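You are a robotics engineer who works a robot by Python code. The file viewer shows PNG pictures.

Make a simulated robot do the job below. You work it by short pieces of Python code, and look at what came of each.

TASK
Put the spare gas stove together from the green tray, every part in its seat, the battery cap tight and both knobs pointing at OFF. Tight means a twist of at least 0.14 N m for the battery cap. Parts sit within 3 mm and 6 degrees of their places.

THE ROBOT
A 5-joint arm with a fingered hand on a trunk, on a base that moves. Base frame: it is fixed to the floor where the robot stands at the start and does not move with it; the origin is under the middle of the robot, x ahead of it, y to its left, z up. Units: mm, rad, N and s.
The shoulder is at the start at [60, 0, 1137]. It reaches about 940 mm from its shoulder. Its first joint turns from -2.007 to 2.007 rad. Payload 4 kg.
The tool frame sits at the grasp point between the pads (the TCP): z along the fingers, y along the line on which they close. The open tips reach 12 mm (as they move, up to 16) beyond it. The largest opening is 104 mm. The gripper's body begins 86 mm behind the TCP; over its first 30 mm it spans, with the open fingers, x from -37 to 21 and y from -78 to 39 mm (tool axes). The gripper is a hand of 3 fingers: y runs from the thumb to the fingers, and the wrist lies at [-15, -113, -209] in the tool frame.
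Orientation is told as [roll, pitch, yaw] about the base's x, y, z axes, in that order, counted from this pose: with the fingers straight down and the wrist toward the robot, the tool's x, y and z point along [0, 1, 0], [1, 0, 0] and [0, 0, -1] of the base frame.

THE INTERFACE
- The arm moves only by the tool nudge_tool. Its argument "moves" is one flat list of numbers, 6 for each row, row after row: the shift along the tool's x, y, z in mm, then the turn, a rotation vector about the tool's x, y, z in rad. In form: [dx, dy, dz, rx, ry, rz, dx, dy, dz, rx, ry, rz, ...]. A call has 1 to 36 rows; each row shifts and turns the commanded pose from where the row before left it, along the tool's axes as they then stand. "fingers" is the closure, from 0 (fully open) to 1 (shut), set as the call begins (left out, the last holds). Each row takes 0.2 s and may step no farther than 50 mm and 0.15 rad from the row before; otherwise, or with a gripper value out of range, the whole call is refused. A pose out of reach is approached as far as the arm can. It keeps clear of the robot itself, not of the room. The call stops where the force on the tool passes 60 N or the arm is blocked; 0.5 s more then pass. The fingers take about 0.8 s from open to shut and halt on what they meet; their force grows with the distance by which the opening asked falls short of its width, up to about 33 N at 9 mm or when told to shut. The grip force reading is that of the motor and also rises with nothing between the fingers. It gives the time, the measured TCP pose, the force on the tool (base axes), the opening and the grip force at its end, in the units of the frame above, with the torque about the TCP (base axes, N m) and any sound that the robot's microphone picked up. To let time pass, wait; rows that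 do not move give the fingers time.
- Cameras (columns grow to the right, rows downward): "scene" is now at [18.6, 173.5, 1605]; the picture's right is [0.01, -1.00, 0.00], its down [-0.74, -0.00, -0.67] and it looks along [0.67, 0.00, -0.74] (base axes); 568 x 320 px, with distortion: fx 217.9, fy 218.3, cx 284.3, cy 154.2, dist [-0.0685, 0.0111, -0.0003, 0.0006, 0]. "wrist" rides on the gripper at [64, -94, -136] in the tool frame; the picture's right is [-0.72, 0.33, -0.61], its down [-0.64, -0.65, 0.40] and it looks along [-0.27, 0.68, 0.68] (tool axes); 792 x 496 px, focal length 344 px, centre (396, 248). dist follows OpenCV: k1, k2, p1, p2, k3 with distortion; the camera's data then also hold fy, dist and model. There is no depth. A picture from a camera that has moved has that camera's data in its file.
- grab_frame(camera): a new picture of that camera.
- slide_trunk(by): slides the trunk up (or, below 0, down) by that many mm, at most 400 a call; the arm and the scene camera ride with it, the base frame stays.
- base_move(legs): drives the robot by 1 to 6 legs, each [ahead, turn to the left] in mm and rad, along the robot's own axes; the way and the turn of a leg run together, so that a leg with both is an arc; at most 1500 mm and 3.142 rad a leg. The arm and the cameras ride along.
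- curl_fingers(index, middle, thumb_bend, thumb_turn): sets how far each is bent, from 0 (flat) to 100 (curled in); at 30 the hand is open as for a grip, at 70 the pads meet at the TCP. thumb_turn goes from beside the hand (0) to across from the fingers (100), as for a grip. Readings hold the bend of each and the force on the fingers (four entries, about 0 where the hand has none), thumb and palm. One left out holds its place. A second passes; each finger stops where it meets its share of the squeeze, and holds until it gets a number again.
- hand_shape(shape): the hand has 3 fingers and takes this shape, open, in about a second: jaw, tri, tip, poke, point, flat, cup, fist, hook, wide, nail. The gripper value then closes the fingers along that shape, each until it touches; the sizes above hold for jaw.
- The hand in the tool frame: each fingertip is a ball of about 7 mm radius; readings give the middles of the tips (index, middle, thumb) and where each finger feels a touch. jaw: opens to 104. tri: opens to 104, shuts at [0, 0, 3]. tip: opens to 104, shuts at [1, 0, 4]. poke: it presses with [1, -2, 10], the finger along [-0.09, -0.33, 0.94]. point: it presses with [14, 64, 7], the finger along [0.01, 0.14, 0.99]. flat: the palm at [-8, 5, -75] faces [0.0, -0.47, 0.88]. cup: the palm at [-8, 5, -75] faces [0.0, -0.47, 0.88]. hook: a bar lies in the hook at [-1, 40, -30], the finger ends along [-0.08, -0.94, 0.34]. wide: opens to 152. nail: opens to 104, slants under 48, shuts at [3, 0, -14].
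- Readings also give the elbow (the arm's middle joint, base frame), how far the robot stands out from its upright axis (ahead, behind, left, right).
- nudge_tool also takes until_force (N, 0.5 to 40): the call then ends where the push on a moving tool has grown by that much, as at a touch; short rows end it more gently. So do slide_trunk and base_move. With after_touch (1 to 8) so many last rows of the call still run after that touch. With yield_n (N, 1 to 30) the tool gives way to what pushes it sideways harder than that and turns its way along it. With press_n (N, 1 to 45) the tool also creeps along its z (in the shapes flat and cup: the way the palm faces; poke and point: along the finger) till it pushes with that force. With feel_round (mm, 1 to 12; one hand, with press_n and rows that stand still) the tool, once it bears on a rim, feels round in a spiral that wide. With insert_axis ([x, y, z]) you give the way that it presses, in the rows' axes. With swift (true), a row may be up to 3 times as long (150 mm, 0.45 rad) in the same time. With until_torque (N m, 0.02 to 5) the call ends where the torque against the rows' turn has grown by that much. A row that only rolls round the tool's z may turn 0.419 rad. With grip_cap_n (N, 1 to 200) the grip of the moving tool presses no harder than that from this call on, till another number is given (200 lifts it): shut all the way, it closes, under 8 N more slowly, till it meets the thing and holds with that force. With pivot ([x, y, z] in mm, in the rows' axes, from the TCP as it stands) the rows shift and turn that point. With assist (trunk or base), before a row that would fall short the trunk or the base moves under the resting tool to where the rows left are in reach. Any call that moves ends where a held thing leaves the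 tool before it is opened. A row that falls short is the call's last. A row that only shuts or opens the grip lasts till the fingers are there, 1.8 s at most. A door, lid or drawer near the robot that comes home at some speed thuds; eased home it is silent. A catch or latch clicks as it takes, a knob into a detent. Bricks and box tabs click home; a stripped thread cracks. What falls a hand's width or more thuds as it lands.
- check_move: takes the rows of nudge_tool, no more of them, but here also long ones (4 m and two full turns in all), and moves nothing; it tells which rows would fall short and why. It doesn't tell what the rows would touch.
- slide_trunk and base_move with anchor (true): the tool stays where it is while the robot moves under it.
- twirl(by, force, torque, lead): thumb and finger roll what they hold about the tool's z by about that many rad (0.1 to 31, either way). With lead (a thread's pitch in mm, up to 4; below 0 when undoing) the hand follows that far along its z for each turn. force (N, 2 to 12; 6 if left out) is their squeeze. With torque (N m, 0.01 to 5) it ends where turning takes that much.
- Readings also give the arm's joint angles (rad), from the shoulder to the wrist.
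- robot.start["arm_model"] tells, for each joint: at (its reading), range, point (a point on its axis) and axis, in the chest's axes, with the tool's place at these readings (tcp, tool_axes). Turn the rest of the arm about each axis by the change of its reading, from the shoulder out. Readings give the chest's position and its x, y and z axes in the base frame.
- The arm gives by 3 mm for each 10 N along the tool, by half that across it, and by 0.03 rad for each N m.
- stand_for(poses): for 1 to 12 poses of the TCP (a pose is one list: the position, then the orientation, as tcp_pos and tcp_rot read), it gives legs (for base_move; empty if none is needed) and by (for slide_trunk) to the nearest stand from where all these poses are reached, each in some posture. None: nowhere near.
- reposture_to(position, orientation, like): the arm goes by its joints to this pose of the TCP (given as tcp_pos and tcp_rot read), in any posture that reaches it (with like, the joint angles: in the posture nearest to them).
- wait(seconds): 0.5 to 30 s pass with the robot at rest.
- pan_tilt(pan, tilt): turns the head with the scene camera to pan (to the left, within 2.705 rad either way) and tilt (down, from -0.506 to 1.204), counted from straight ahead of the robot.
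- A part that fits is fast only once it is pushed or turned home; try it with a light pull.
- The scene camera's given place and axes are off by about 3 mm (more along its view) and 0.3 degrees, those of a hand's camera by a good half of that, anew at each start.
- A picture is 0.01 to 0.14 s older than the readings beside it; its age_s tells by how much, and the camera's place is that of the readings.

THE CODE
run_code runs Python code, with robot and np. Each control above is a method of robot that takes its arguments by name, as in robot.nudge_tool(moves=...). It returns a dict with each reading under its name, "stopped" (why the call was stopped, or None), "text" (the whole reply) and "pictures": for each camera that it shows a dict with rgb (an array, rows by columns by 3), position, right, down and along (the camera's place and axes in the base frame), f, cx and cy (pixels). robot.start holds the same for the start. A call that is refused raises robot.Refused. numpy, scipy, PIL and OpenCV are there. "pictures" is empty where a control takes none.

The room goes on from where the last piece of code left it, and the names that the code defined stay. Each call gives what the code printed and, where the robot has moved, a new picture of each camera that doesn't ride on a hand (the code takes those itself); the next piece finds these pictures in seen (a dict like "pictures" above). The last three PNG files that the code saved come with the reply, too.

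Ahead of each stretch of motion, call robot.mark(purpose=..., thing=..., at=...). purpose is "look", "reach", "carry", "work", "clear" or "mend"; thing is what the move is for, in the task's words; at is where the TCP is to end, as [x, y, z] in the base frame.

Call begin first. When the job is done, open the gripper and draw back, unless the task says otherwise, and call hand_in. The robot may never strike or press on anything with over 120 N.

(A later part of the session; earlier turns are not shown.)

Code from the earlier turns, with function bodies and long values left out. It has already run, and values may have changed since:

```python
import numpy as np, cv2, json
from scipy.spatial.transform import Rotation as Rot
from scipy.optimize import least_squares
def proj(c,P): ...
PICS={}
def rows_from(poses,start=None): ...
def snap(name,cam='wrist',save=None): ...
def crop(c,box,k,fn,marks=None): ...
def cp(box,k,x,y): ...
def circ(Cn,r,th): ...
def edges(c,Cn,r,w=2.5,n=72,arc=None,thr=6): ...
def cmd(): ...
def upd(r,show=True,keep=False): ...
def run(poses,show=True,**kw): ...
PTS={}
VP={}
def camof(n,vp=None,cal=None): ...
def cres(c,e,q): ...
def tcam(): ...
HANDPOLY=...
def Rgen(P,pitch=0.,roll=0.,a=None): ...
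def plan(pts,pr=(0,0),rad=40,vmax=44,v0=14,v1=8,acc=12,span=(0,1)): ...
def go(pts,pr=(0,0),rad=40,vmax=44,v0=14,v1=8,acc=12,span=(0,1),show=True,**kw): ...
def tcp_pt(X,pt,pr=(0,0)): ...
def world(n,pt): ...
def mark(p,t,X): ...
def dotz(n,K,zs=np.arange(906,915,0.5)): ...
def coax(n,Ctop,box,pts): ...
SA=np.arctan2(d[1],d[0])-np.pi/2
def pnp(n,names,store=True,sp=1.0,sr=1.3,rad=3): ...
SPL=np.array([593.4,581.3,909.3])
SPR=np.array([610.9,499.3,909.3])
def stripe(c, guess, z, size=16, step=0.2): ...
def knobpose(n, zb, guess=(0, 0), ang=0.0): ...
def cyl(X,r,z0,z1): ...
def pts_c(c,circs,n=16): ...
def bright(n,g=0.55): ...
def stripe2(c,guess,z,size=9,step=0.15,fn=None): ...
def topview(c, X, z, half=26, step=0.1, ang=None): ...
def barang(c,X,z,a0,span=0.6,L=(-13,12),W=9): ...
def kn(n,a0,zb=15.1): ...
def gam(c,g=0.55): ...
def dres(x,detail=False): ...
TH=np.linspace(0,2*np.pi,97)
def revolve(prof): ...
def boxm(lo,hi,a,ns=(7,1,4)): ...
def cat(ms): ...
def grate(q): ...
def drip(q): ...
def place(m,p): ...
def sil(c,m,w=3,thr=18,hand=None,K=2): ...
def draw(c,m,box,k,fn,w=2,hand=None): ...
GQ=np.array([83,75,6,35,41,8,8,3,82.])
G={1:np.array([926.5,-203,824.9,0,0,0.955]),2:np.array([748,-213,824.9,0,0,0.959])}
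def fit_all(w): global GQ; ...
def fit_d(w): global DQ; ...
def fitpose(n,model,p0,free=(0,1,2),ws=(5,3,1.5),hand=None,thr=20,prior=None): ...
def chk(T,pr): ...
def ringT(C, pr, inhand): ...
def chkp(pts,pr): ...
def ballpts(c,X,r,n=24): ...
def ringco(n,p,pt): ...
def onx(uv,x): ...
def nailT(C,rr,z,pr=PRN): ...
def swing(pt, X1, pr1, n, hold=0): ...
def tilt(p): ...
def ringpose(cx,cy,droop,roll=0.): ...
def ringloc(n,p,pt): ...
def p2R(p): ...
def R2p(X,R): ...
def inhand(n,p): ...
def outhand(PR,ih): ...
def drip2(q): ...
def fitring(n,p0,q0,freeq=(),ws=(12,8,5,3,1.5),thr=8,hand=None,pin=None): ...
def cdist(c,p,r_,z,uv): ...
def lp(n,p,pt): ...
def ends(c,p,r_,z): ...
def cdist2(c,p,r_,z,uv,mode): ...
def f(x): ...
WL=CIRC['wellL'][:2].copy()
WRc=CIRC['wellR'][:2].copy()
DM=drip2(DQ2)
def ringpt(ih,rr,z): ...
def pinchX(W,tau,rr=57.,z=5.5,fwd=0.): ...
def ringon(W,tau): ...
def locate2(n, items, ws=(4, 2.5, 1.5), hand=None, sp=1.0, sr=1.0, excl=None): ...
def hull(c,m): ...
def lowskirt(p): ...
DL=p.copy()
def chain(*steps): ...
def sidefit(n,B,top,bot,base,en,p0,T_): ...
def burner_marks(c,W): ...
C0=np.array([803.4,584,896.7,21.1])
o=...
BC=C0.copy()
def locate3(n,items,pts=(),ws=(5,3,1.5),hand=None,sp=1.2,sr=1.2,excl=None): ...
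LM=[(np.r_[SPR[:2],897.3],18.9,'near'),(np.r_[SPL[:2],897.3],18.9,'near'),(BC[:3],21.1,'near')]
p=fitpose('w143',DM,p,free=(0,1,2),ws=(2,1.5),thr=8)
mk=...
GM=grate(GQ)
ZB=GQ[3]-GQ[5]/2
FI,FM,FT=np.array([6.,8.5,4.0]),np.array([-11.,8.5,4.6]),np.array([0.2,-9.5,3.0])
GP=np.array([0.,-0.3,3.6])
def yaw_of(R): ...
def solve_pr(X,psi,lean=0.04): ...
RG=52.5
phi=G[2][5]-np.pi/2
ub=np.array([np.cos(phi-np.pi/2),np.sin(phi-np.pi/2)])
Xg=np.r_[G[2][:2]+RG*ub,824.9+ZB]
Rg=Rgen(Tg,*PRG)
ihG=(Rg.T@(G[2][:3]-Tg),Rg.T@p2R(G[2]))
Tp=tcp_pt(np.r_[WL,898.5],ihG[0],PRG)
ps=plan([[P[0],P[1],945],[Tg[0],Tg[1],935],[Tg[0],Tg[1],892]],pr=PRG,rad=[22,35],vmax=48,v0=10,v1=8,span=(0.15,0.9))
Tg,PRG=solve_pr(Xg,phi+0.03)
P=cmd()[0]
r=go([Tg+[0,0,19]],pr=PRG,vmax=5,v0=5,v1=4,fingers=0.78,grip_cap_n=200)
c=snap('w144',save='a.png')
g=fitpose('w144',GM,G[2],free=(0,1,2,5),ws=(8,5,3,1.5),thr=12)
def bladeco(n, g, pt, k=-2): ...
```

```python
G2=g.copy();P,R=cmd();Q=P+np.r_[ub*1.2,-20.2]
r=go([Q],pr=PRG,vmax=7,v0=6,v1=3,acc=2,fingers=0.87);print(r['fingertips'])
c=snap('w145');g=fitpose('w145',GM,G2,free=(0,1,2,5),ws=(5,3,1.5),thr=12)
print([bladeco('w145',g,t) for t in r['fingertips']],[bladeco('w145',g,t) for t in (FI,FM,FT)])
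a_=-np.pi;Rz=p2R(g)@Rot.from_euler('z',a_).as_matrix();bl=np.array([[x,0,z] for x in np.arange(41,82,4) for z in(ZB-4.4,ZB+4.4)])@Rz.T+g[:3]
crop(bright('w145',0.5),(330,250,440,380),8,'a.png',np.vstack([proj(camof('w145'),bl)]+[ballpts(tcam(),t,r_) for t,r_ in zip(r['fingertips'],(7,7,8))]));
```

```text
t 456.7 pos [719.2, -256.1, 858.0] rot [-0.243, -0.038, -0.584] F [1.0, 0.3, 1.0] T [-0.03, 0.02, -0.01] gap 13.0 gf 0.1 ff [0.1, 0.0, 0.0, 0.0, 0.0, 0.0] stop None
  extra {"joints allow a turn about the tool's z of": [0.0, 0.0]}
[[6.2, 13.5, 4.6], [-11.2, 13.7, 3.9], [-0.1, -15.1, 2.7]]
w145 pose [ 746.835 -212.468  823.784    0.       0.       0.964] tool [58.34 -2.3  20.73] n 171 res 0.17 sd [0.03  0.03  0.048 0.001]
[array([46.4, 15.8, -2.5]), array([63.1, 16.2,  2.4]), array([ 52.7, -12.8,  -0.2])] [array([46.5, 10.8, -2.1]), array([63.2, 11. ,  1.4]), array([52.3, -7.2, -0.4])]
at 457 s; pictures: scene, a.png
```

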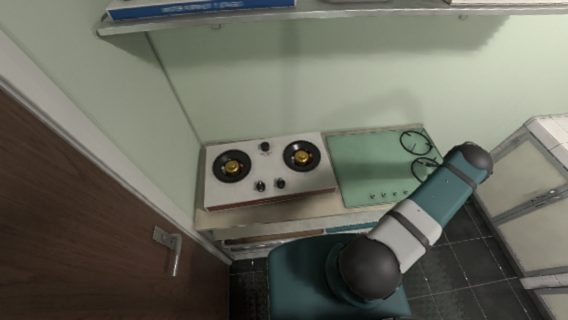

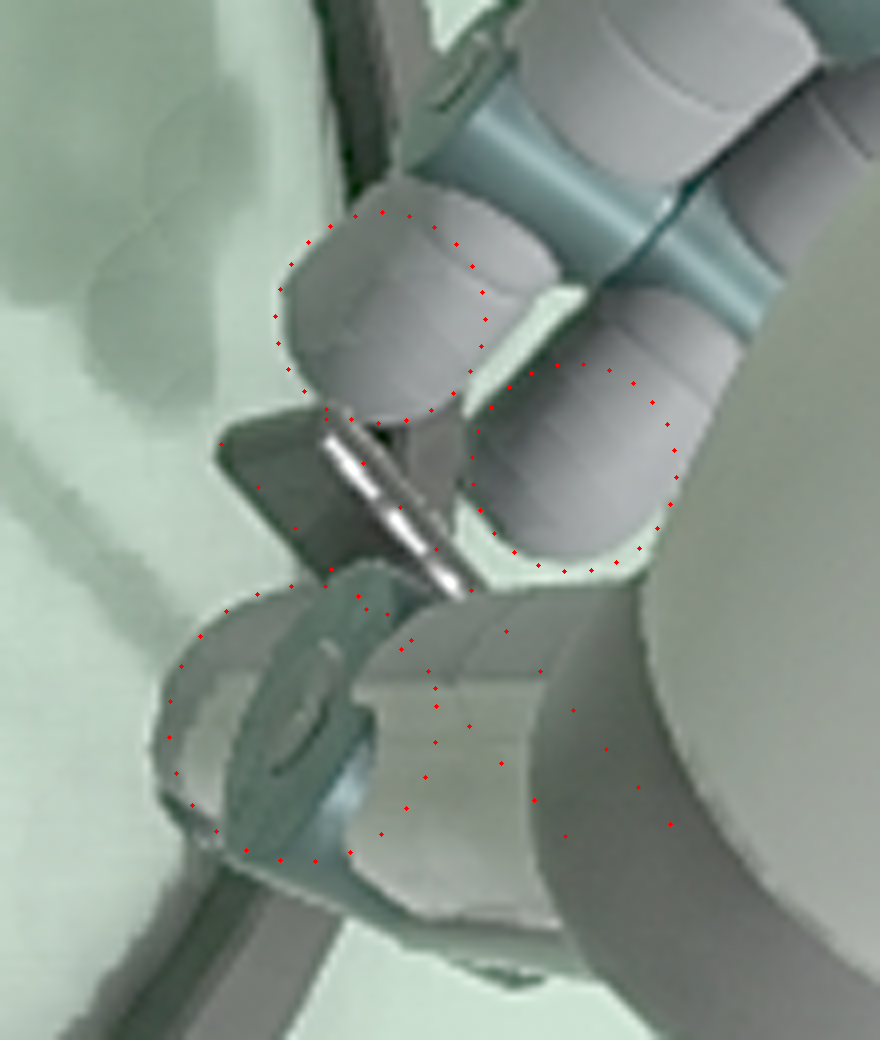

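```python
P,R=cmd();Q=P-R[:,1]*1.2
r=run([(Q,Rgen(Q,*PRG))]*6,fingers=1.0,grip_cap_n=26);print(r['fingertips'])
c=snap('w146');g=fitpose('w146',GM,g,free=(0,1,2,3,4,5),ws=(8,5,3,1.5),thr=12)
print([bladeco('w146',g,t) for t in r['fingertips']],[bladeco('w146',g,t) for t in (r.get('touch') or []) if t])
crop(bright('w146',0.5),(330,250,440,380),8,'a.png');
```

```text
t 458.0 pos [716.9, -255.6, 857.7] rot [-0.243, -0.038, -0.584] F [-0.1, 0.5, 0.3] T [-0.02, -0.06, 0.0] gap 0.0 gf 26.2 ff [15.7, 7.6, 0.1, 0.1, 23.0, 0.0] stop None
  extra {'mean force': [0.09, -0.03, 0.04], 'touch': [[5.2, 1.2, 3.2], [-9.5, 1.3, 2.3], [-0.1, -3.2, 2.5]], "joints allow a turn about the tool's z of": [0.0, 0.0]}
[[4.6, 4.9, 3.4], [-9.4, 5.1, 3.3], [0.2, -8.0, 2.1]]
w146 pose [ 745.868 -211.967  823.726    0.001   -0.001    0.966] tool [59.   -1.18 20.35] n 176 res 0.19 sd [0.035 0.036 0.068 0.001 0.001 0.001]
[array([48.6,  6. , -1.5]), array([62.1,  6.3,  2. ]), array([52.8, -6.9,  0.4])] [array([48. ,  2.3, -1.6]), array([62.1,  2.5,  2.9]), array([53.1, -2.1,  0.2])]
at 458 s; pictures: scene, a.png
```

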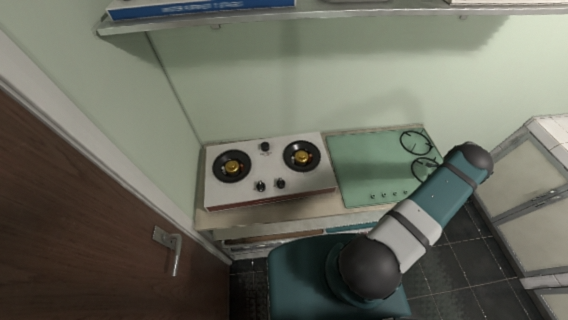

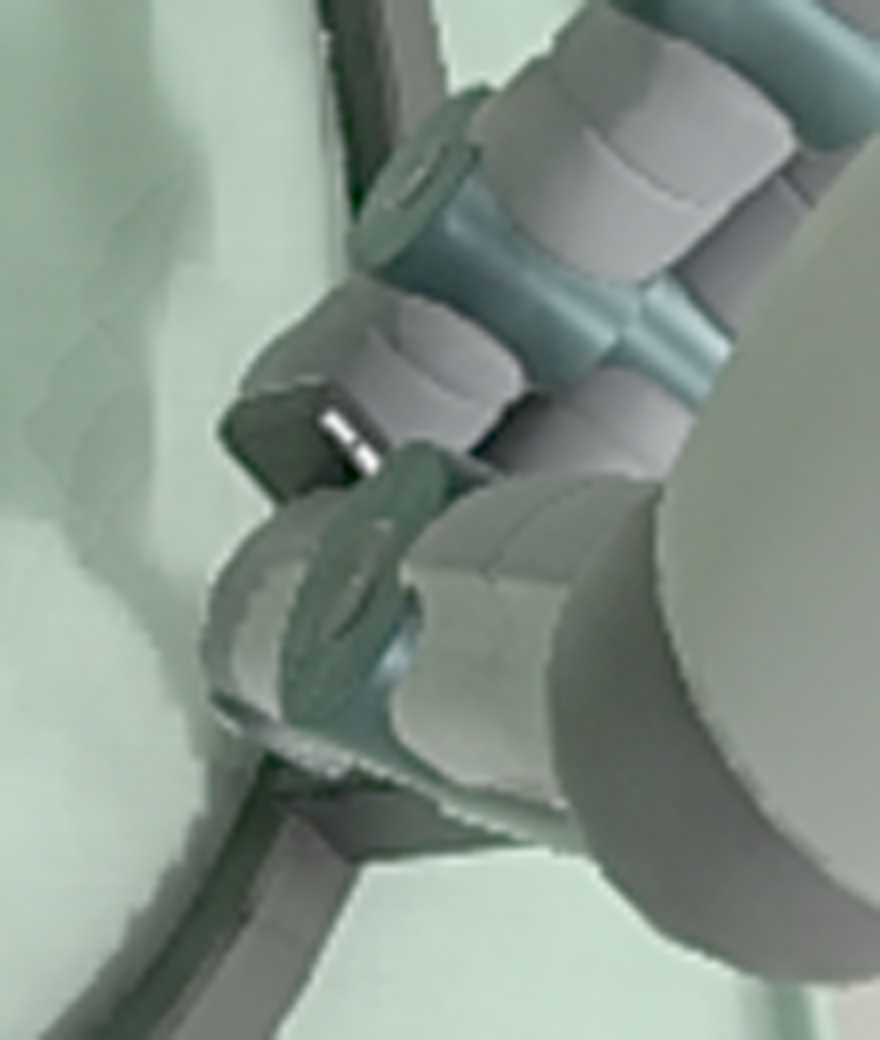

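```python
ihG=inhand('w146',g);P,R=cmd()
mark('carry','pan support',tcp_pt(np.r_[WL,898.5],ihG[0],PRG))
r=run([(P+[0,0,z],R) for z in(2,5,10,16,23,28,30,30,30)]);print(r['fingertips'])
c=snap('w147',save='b.png');g=fitpose('w147',GM,outhand(camof('w147')['tcp'],ihG),free=(0,1,2,3,4,5),ws=(16,10,6,3,1.5),thr=12)
print(tilt(g).split('lowest')[0],place(GM,g)[1][:,2].min(),[bladeco('w147',g,t) for t in (r.get('touch') or []) if t])
draw(camof('w147'),place(GM,g),(0,20,480,480),2,'a.png');
```

```text
t 460.3 pos [715.4, -255.4, 889.5] rot [-0.245, -0.038, -0.584] F [-0.4, -0.1, -2.3] T [-0.11, 0.03, 0.01] gap 0.0 gf 25.8 ff [15.1, 7.8, 0.1, 0.1, 23.0, 0.1] stop None
  extra {'mean force': [-0.06, 0.15, -1.9], 'touch': [[5.3, 0.6, 3.8], [-10.6, 0.1, 3.3], [-0.3, -2.1, 2.4]], "joints allow a turn about the tool's z of": [0.0, 0.0]}
[[4.6, 4.9, 3.4], [-11.0, 4.8, 2.8], [0.2, -8.0, 2.1]]
w147 pose [ 742.811 -213.97   856.603    0.012    0.057    0.867] tool [56.17 -1.22 19.84] n 78 res 0.63 sd [0.058 0.069 0.132 0.002 0.002 0.002]
droop 0.054 roll -0.021  851.7743154037249 [array([45.8,  4.8, -4.3]), array([61.2,  5.7, -0.3]), array([51.3,  2.5, -2. ])]
at 460 s; pictures: scene, b.png, a.png
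```

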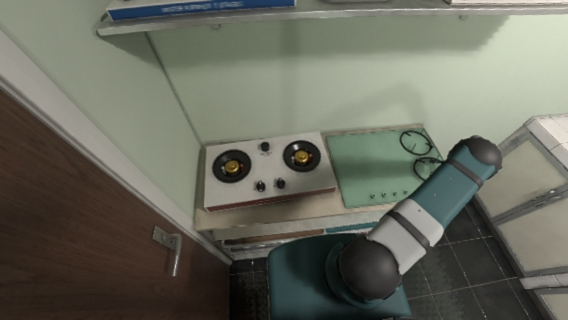

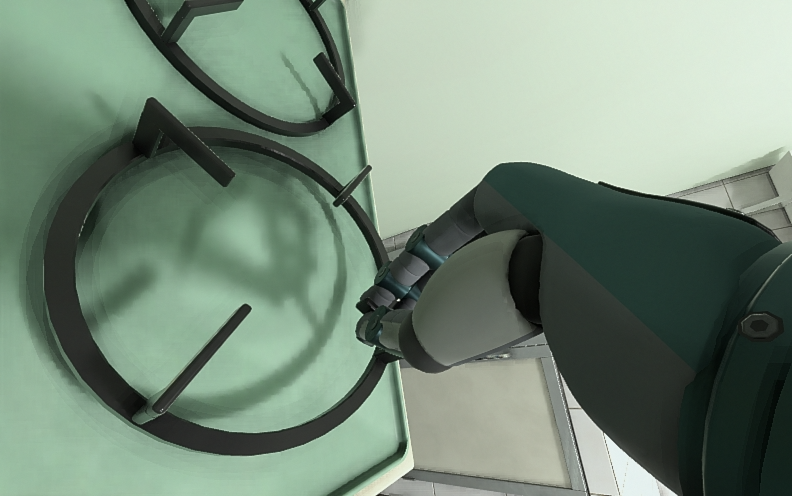

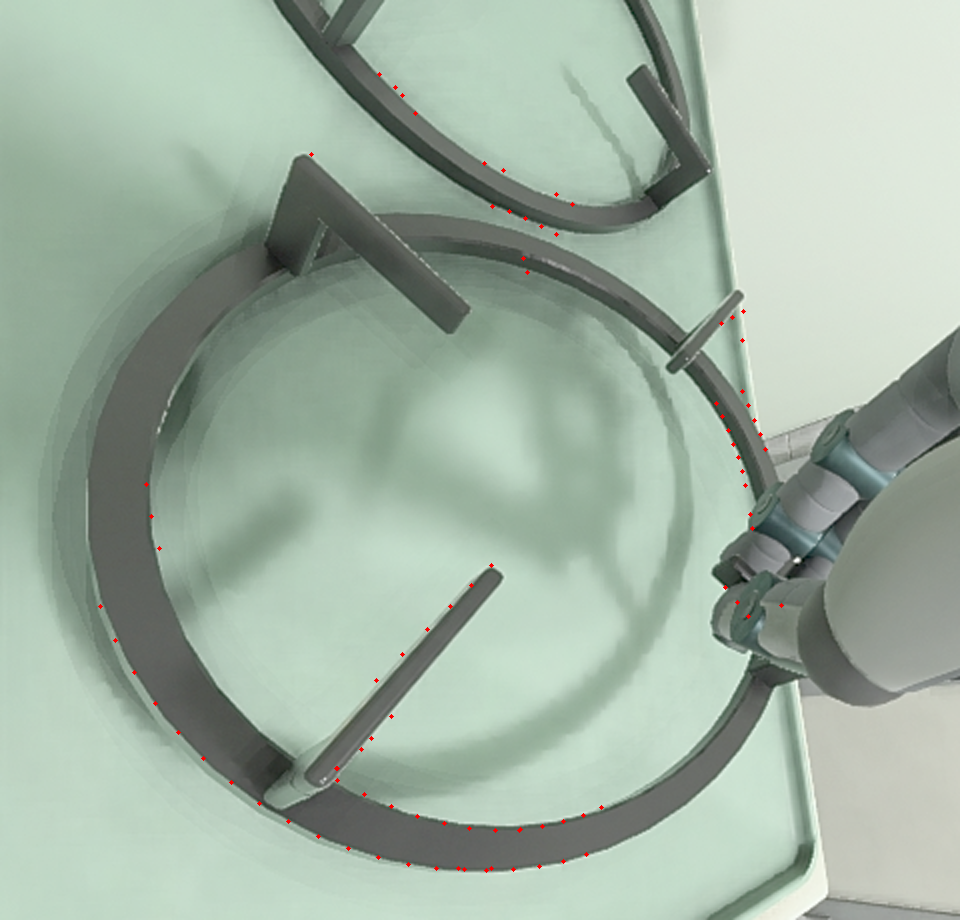

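```python
import inspect
c=snap('w148');c=camof('w148');P,R=c['tcp']
print(P,R.round(3))
piv=np.array([0,0,3.3])
def sagp(a,b=0,PR=None,ih=None):
    ih=ihG if ih is None else ih
    Q=Rot.from_rotvec([0,a,0]).as_matrix()@Rot.from_rotvec([b,0,0]).as_matrix()
    ih2=(piv+Q@(ih[0]-piv),Q@ih[1]);return outhand(c['tcp'] if PR is None else PR,ih2)
for a in [0,-0.1,-0.2,-0.3,-0.4]:
    p=sagp(a);print(a,p.round(3),place(GM,p)[1][:,2].min())
from PIL import Image, ImageDraw
im=Image.fromarray(gam(c)['rgb'] if isinstance(gam(c),dict) else gam(c)).resize((1584,992),Image.BICUBIC);im.save('a.png')
d=ImageDraw.Draw(im)
for a,col in [(0,'red'),(-0.15,'lime'),(-0.3,'cyan')]:
    for u,v in proj(c,place(GM,sagp(a))[1])[::3]:
        d.point((2*u+.5,2*v+.5),fill=col)
im.save('b.png')
```

```text
[ 715.4 -255.4  889.5] [[ 0.543  0.834 -0.103]
 [ 0.804 -0.551 -0.223]
 [-0.242  0.038 -0.969]]
0 [ 744.334 -211.826  855.422   -0.001    0.       0.966] 855.328776217358
-0.1 [ 742.653 -214.726  850.278   -0.084    0.055    0.962] 841.9334264459814
-0.2 [ 740.685 -218.032  845.494   -0.167    0.111    0.958] 828.9653013672067
-0.3 [ 738.452 -221.712  841.116   -0.25     0.167    0.954] 816.5702660331182
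-0.4 [ 735.976 -225.73   837.19    -0.333    0.223    0.95 ] 804.8721675395196
at 460 s; pictures: a.png, b.png
```

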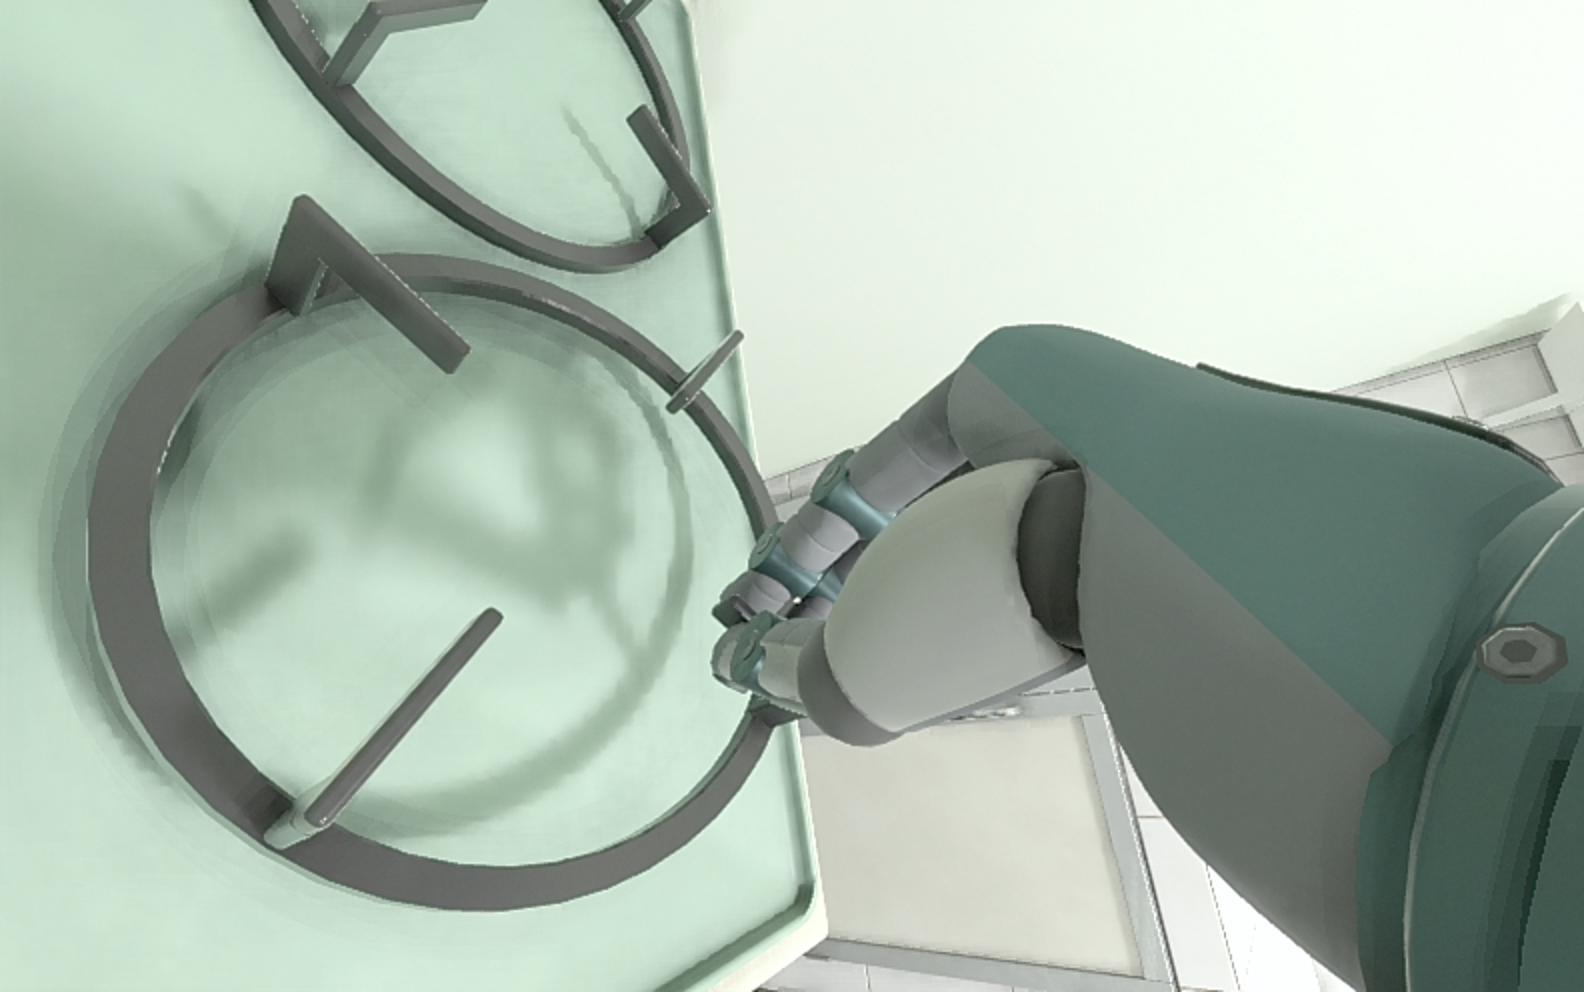

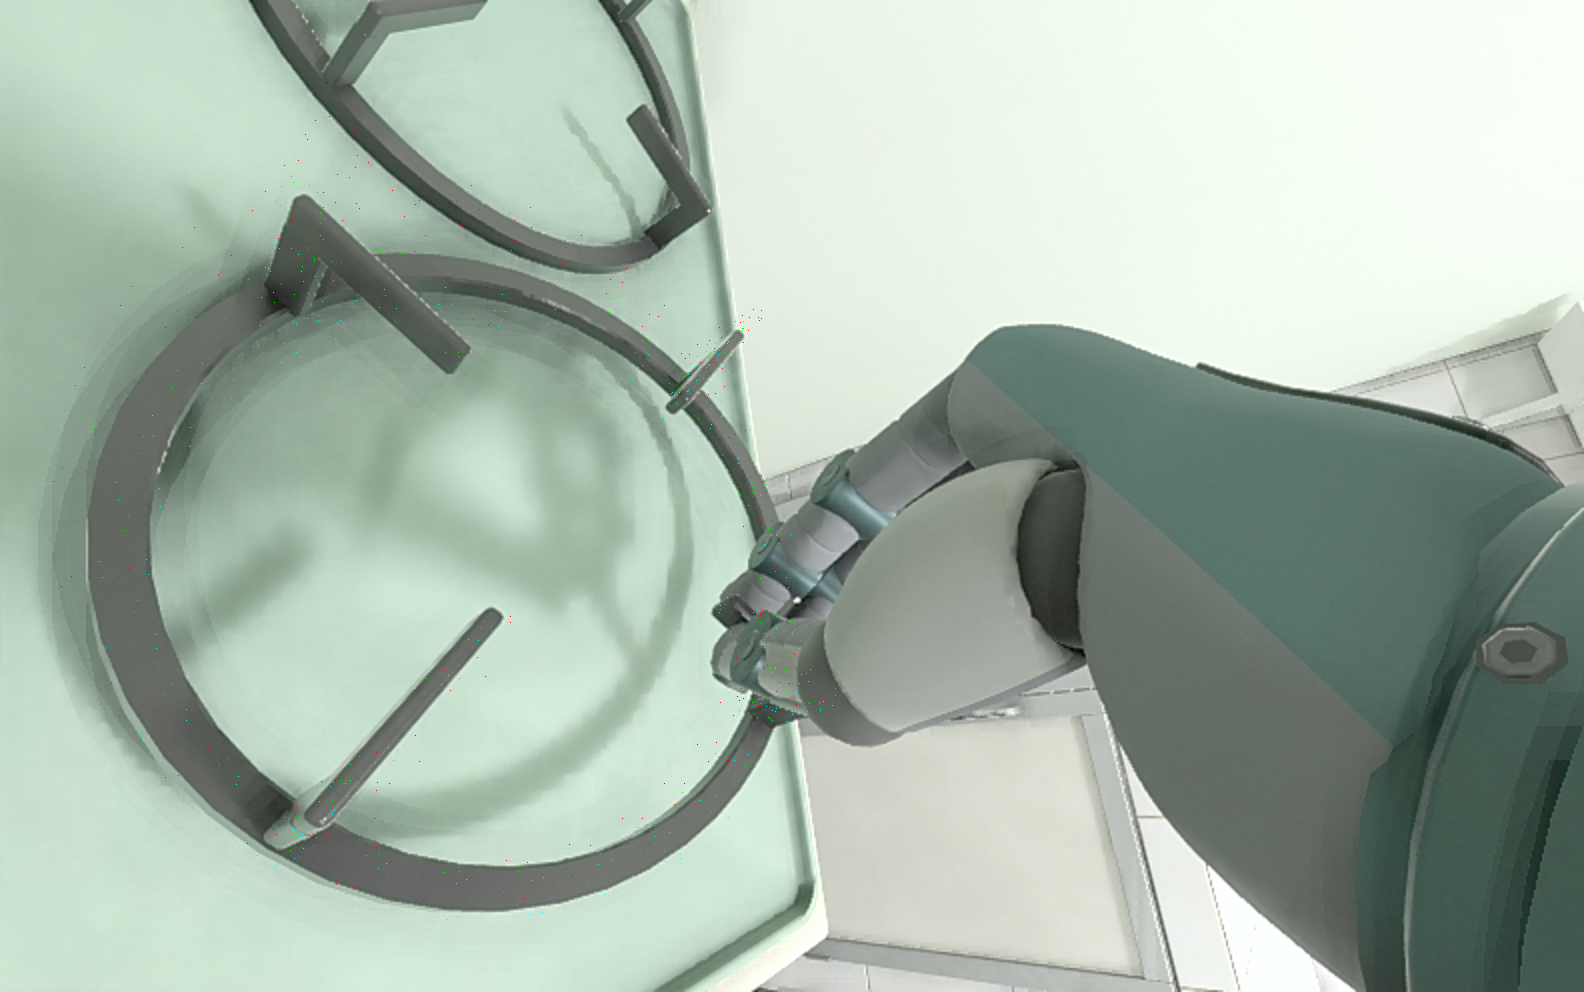

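```python
res=[]
for a in [-0.15,-0.2,-0.25,-0.3]:
    p=fitpose('w148',GM,sagp(a),free=(0,1,2,3,4,5),ws=(8,5,3,1.5));res.append(p)
    print('lowest',place(GM,p)[1][:,2].min().round(1),'tilt',np.linalg.norm(p[3:5]).round(3))
def ov(c,m,fn,k=2,box=None,col=(255,0,0)):
    g=gam(c);g=g['rgb'] if isinstance(g,dict) else g
    im=Image.fromarray(g).resize((792*k,496*k),Image.BICUBIC);d=ImageDraw.Draw(im)
    for u,v in proj(c,m):
        x,y=k*(u+.5)-.5,k*(v+.5)-.5;d.rectangle((x-.6,y-.6,x+.6,y+.6),fill=col)
    if box: im=im.crop([k*b for b in box])
    im.save(fn)
ov(c,place(GM,res[2])[1],'a.png')
```

```text
w148 pose [ 741.577 -219.623  844.373   -0.15     0.124    0.938] tool [53.92  0.4  33.08] n 186 res 0.34 sd [0.057 0.07  0.127 0.001 0.001 0.001]
lowest 828.4 tilt 0.194
w148 pose [ 741.594 -219.664  844.324   -0.15     0.124    0.937] tool [53.9   0.43 33.14] n 182 res 0.31 sd [0.057 0.074 0.129 0.001 0.001 0.001]
lowest 828.3 tilt 0.194
w148 pose [ 741.573 -219.633  844.368   -0.15     0.124    0.937] tool [53.91  0.4  33.09] n 185 res 0.34 sd [0.057 0.071 0.126 0.001 0.001 0.001]
lowest 828.4 tilt 0.194
w148 pose [ 741.142 -218.592  847.242   -0.139    0.153    0.932] tool [53.81 -0.43 30.12] n 171 res 0.33 sd [0.05  0.069 0.221 0.001 0.002 0.001]
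lowest 830.2 tilt 0.207
at 460 s; pictures: a.png
```

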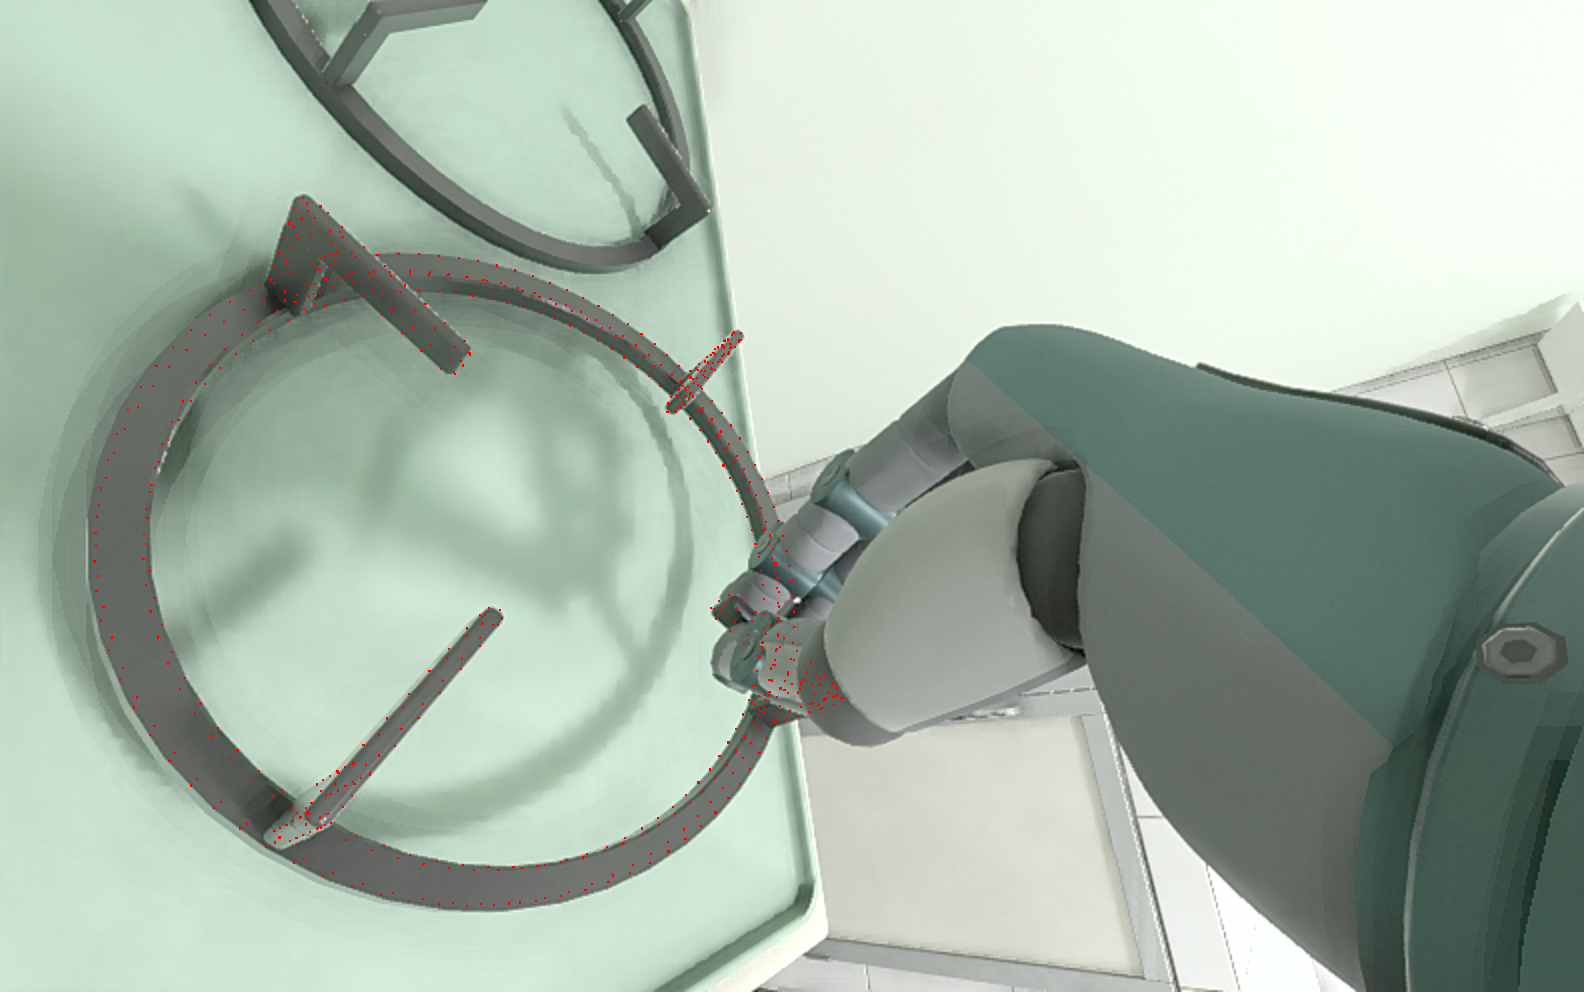

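```python
ih1=inhand('w148',res[2])
P,R=cmd()
r=go([P+[0,4,25],P+[2,25,48]],pr=PRG,rad=15,vmax=14,v0=6,v1=8,acc=4)
c=snap('w149')
p=fitpose('w149',GM,outhand(camof('w149')['tcp'],ih1),free=(0,1,2,3,4,5),ws=(8,5,3,1.5))
print('lowest',place(GM,p)[1][:,2].min().round(1),'tilt',np.linalg.norm(p[3:5]).round(3))
print(r['text'])
ov(camof('w149'),place(GM,p)[1],'a.png')
```

```text
t 462.0 pos [719.3, -231.1, 936.9] rot [-0.247, -0.038, -0.559] F [0.1, -1.1, -2.0] T [-0.06, 0.04, 0.01] gap 0.0 gf 25.7 ff [15.0, 8.0, 0.1, 0.0, 23.0, 0.0] stop None
  extra {'touch': [[4.4, 0.9, 3.8], [-12.1, -0.1, 3.2], [1.0, -3.9, 2.8]], "joints allow a turn about the tool's z of": [0.0, 0.0]}
w149 pose [ 743.685 -194.681  892.299   -0.166    0.136    0.948] tool [53.39 -0.34 32.56] n 179 res 0.26 sd [0.041 0.039 0.11  0.001 0.001 0.001]
lowest 874.6 tilt 0.215
time: 462.0
tcp_pos: [719.3, -231.1, 936.9]
tcp_rot: [-0.247, -0.038, -0.559]
contact_force: [0.1, -1.1, -2.0]
wrist_torque: [-0.06, 0.04, 0.01]
finger_gap: 0.0
grasp_force: 25.7
shape: jaw
bend: [70.0, 71.0, 69.0, 100.0]
finger forces: [15.0, 8.0, 0.1, 0.0, 23.0, 0.0]
fingertips: [[4.6, 4.9, 3.4], [-12.5, 4.8, 3.3], [0.2, -8.0, 2.1]]
touch: [[4.4, 0.9, 3.8], [-12.1, -0.1, 3.2], [1.0, -3.9, 2.8]]
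joint angles: [0.998, 1.122, 0.0, 1.306, 0.0, -0.005, -0.38]
elbow: [465.2, 61.0, 1381.5]
joints allow a turn about the tool's z of: [0.0, 0.0]
trunk travel left (down, up): [-781.0, 209.0]
robot x, y, heading: [193.8, 299.5, 0.143]
stands out: [498.0, 286.0, 326.0, 637.0]
chest position: [194.2, 295.1, 1267.3]
chest axes: [[0.99, 0.1414, -0.0002], [-0.1414, 0.99, 0.0003], [0.0002, -0.0002, 1.0]]
head pan, tilt: [-0.099, 0.949]
at 462 s; pictures: scene, a.png
```

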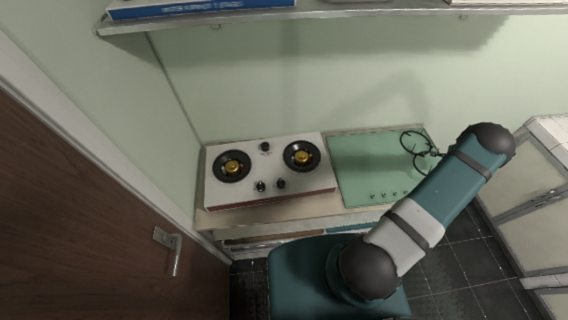

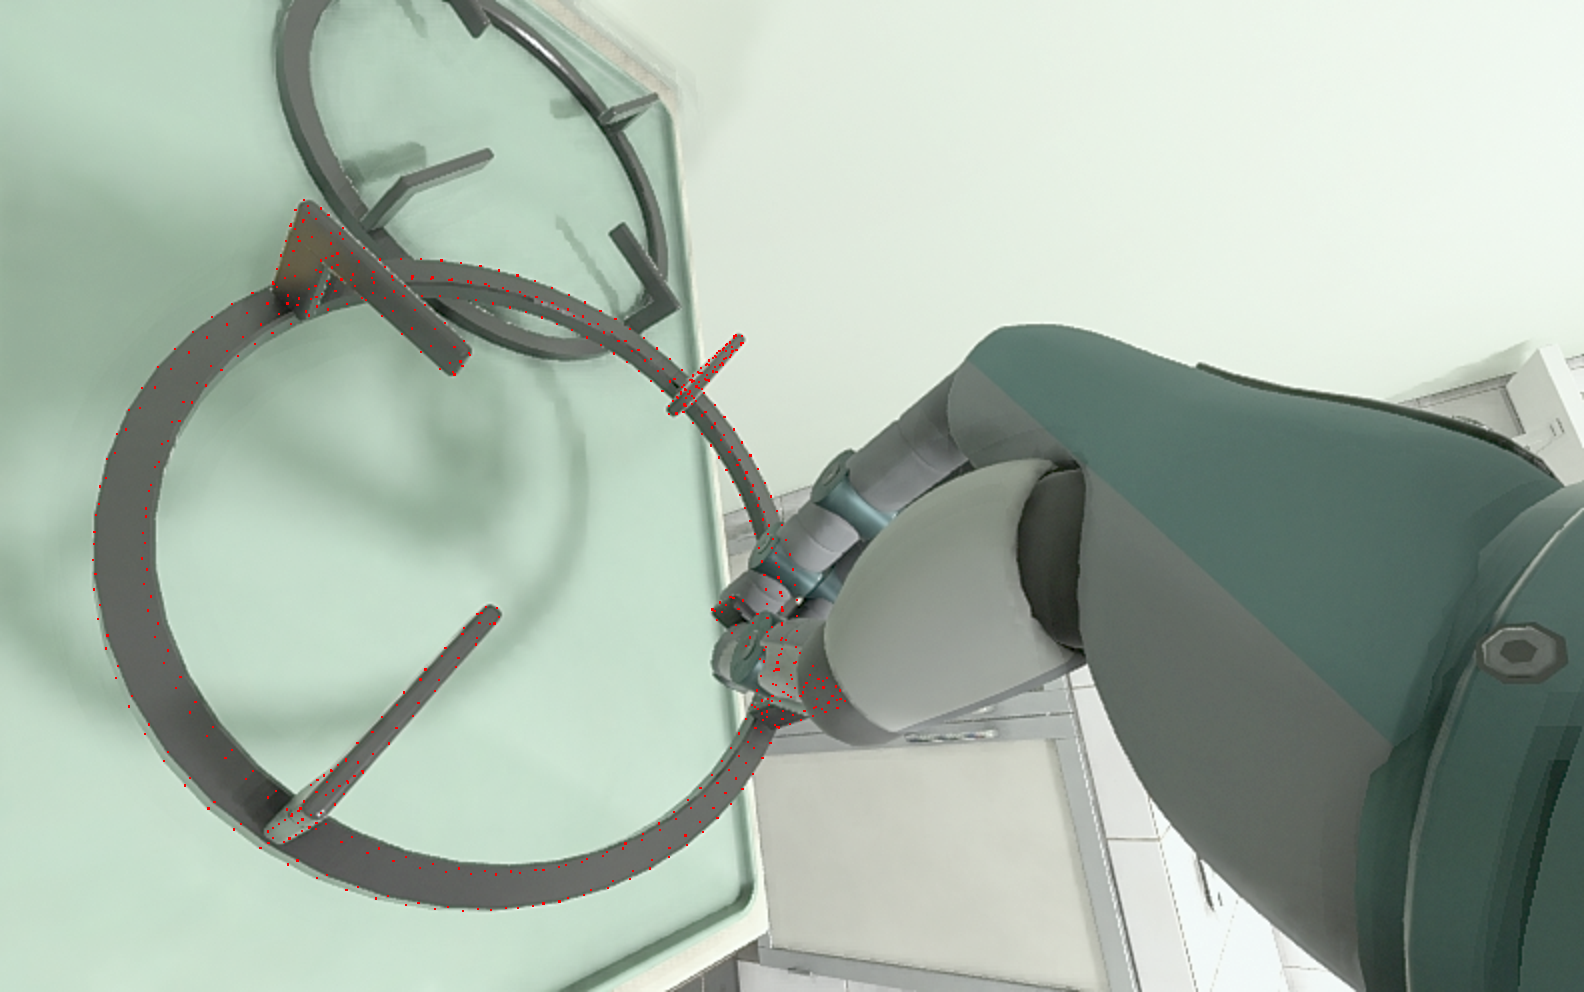

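```python
ih2=inhand('w149',p)
print(ih2[0],ih2[1].round(3))
ZS=898.5
def seatpose(ih,X,pr):
    P=tcp_pt(X,ih[0],pr);R=Rgen(P,*pr);q=outhand((P,R),ih);return P,q
for pr in [PRG,(-0.06,-0.3),(-0.05,-0.2),(-0.04,-0.1),(-0.04,0),(-0.04,0.05)]:
    P,q=seatpose(ih2,np.r_[WL[:2],ZS],pr)
    print(np.round(pr,2),P.round(1),q.round(3),'tilt',np.linalg.norm(q[3:5]).round(3))
print(WL,DL,SA)
print(seen['scene'].keys())
Image.fromarray(seen['scene']['rgb']).resize((1704,960),Image.BICUBIC).save('a.png')
```

```text
[53.388 -0.337 32.555] [[ 0.998  0.051 -0.033]
 [ 0.053 -0.997  0.065]
 [-0.03  -0.066 -0.997]]
[-0.08 -0.38] [730.8 698.8 943. ] [694.998 724.182 898.5    -0.138  -0.162   2.494] tilt 0.213
[-0.06 -0.3 ] [730.9 695.2 940.7] [694.998 724.182 898.5    -0.119  -0.109   2.428] tilt 0.162
[-0.05 -0.2 ] [730.1 690.3 937.6] [694.998 724.182 898.5    -0.082  -0.052   2.341] tilt 0.097
[-0.04 -0.1 ] [728.7 685.6 934.4] [694.998 724.182 898.5    -0.04    0.      2.254] tilt 0.04
[-0.04  0.  ] [726.4 681.  931. ] [694.998 724.182 898.5     0.012   0.04    2.167] tilt 0.042
[-0.04  0.05] [725.1 678.9 929.3] [694.998 724.182 898.5     0.039   0.058   2.125] tilt 0.07
[694.998 724.182] [696.439 723.228 884.473   0.      0.002   0.   ] 0.21298411723234523
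dict_keys(['position', 'right', 'down', 'along', 'f', 'cx', 'cy', 'fy', 'dist', 'model', 'age_s', 'rgb'])
at 462 s; pictures: a.png
```

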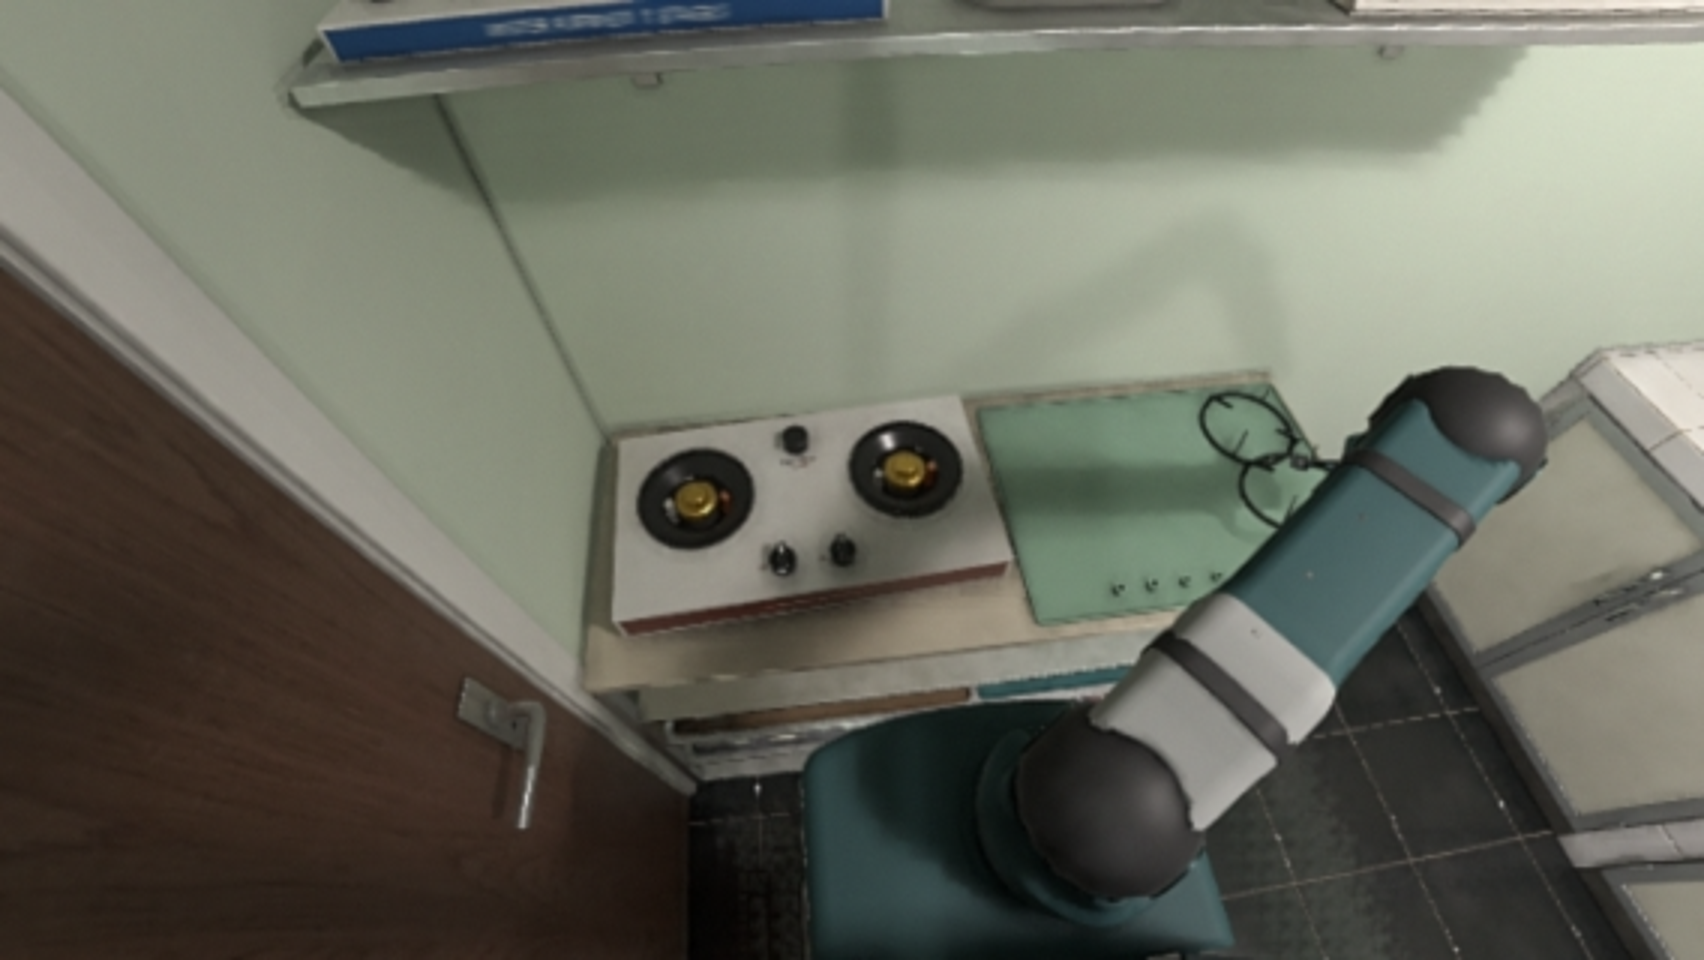

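```python
def level_cross(ih,X,roll):
    # pitch so that the ring tilts only along the held blade
    def f(x):
        P,q=seatpose(ih,X,(x[0],roll));h=np.array([np.cos(q[5]),np.sin(q[5])]);return [q[3:5]@h]
    o=least_squares(f,[-0.08]);return (o.x[0],roll)
PRL=level_cross(ih2,np.r_[WL[:2],ZS],-0.43)
P,q=seatpose(ih2,np.r_[WL[:2],ZS],PRL);print(PRL,P,q,np.linalg.norm(q[3:5]))
h=np.array([np.cos(q[5]),np.sin(q[5]),0])
Xh=np.r_[WL[:2],ZS+21+22]
Ph,q=seatpose(ih2,Xh,PRL);print(Ph,place(GM,q)[1][:,2].min())
poses=plan([[726,-150,1012],[745,100,1025],[745,450,1025],[Ph[0]+2,Ph[1]-40,1022],Ph],pr=PRL,rad=70,vmax=40,v0=10,v1=6,acc=7)
print(len(poses))
for Q,R in poses: 
    q=outhand((Q,R),ih2);print(Q.round(0),place(GM,q)[1][:,2].min().round(0),end=' | ')
print(robot.check_move(moves=rows_from(poses,cmd()))['text'])
```

```text
(np.float64(-0.09870269465523028), -0.43) [730.145 701.103 944.785] [694.998 724.182 898.5    -0.143  -0.209   2.539] 0.2531935116571461
[730.145 701.103 987.785] 920.7334849175992
29
[ 719. -223.  943.] 881.0 | [ 720. -211.  955.] 892.0 | [ 722. -193.  971.] 908.0 | [ 724. -170.  990.] 927.0 | [ 727. -136. 1006.] 943.0 | [ 730.  -98. 1014.] 951.0 | [ 733.  -58. 1017.] 954.0 | [ 736.  -19. 1019.] 955.0 | [ 739.   20. 1021.] 957.0 | [ 742.   60. 1023.] 959.0 | [ 744.   99. 1024.] 960.0 | [ 745.  139. 1025.] 961.0 | [ 745.  178. 1025.] 961.0 | [ 745.  218. 1025.] 961.0 | [ 745.  257. 1025.] 960.0 | [ 745.  296. 1025.] 960.0 | [ 745.  336. 1025.] 960.0 | [ 745.  375. 1025.] 960.0 | [ 745.  415. 1025.] 960.0 | [ 744.  454. 1025.] 959.0 | [ 742.  494. 1024.] 959.0 | [ 740.  533. 1024.] 958.0 | [ 738.  573. 1023.] 957.0 | [ 735.  612. 1022.] 956.0 | [ 733.  645. 1019.] 952.0 | [ 732.  671. 1011.] 945.0 | [ 731.  687. 1000.] 933.0 | [730. 697. 992.] 925.0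 | [730. 701. 988.] 921.0 | every row is in reach
fingertips at the last pose, as now bent (base frame): [[730.0, 707.0, 983.0], [744.0, 698.0, 988.0], [727.0, 693.0, 985.0]]
at 462 s; pictures: scene
```

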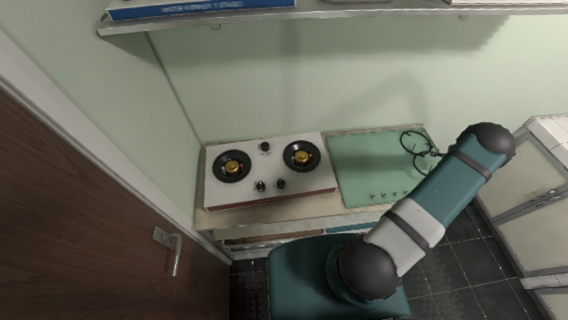

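```python
Ph=Ph+[0,0,8]
mark('carry','pan support',[735,696,933])
r=go([[726,-150,1012],[745,100,1025],[745,450,1025],[Ph[0]+2,Ph[1]-40,1024],Ph],pr=PRL,rad=70,vmax=40,v0=10,v1=6,acc=7)
c=snap('w150')
best=None
for a in [0,-0.05,-0.1]:
    c=camof('w150');p=fitpose('w150',GM,sagp(a,PR=c['tcp'],ih=ih2),free=(0,1,2,3,4,5),ws=(8,5,3,1.5))
    print('lowest',place(GM,p)[1][:,2].min().round(1),'tilt',np.linalg.norm(p[3:5]).round(3))
ov(camof('w150'),place(GM,p)[1],'a.png')
```

```text
t 468.7 pos [730.0, 700.0, 997.3] rot [-0.287, -0.047, 1.034] F [-0.3, 0.4, -2.2] T [-0.05, -0.06, -0.02] gap 0.0 gf 25.6 ff [14.5, 8.9, 0.0, 0.0, 23.3, 0.0] stop None
  extra {'touch': [[5.1, 0.8, 2.4], [-9.6, 1.9, 2.6], [-0.7, -2.8, 2.7]], "joints allow a turn about the tool's z of": [0.0, 0.0]}
w150 pose [695.14  723.847 947.407  -0.17   -0.163   2.533] tool [54.57  0.32 35.99] n 31 res 0.47 sd [0.106 0.133 0.296 0.004 0.003 0.003]
lowest 928.1 tilt 0.236
w150 pose [696.801 716.422 948.985  -0.255  -0.268   2.549] tool [49.04 -5.13 35.71] n 71 res 0.25 sd [0.076 0.127 0.231 0.002 0.002 0.002]
lowest 919.0 tilt 0.37
w150 pose [696.841 717.427 947.578  -0.26   -0.283   2.515] tool [49.91 -4.32 36.96] n 64 res 0.21 sd [0.072 0.127 0.203 0.002 0.002 0.003]
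lowest 916.5 tilt 0.385
at 469 s; pictures: scene, a.png
```

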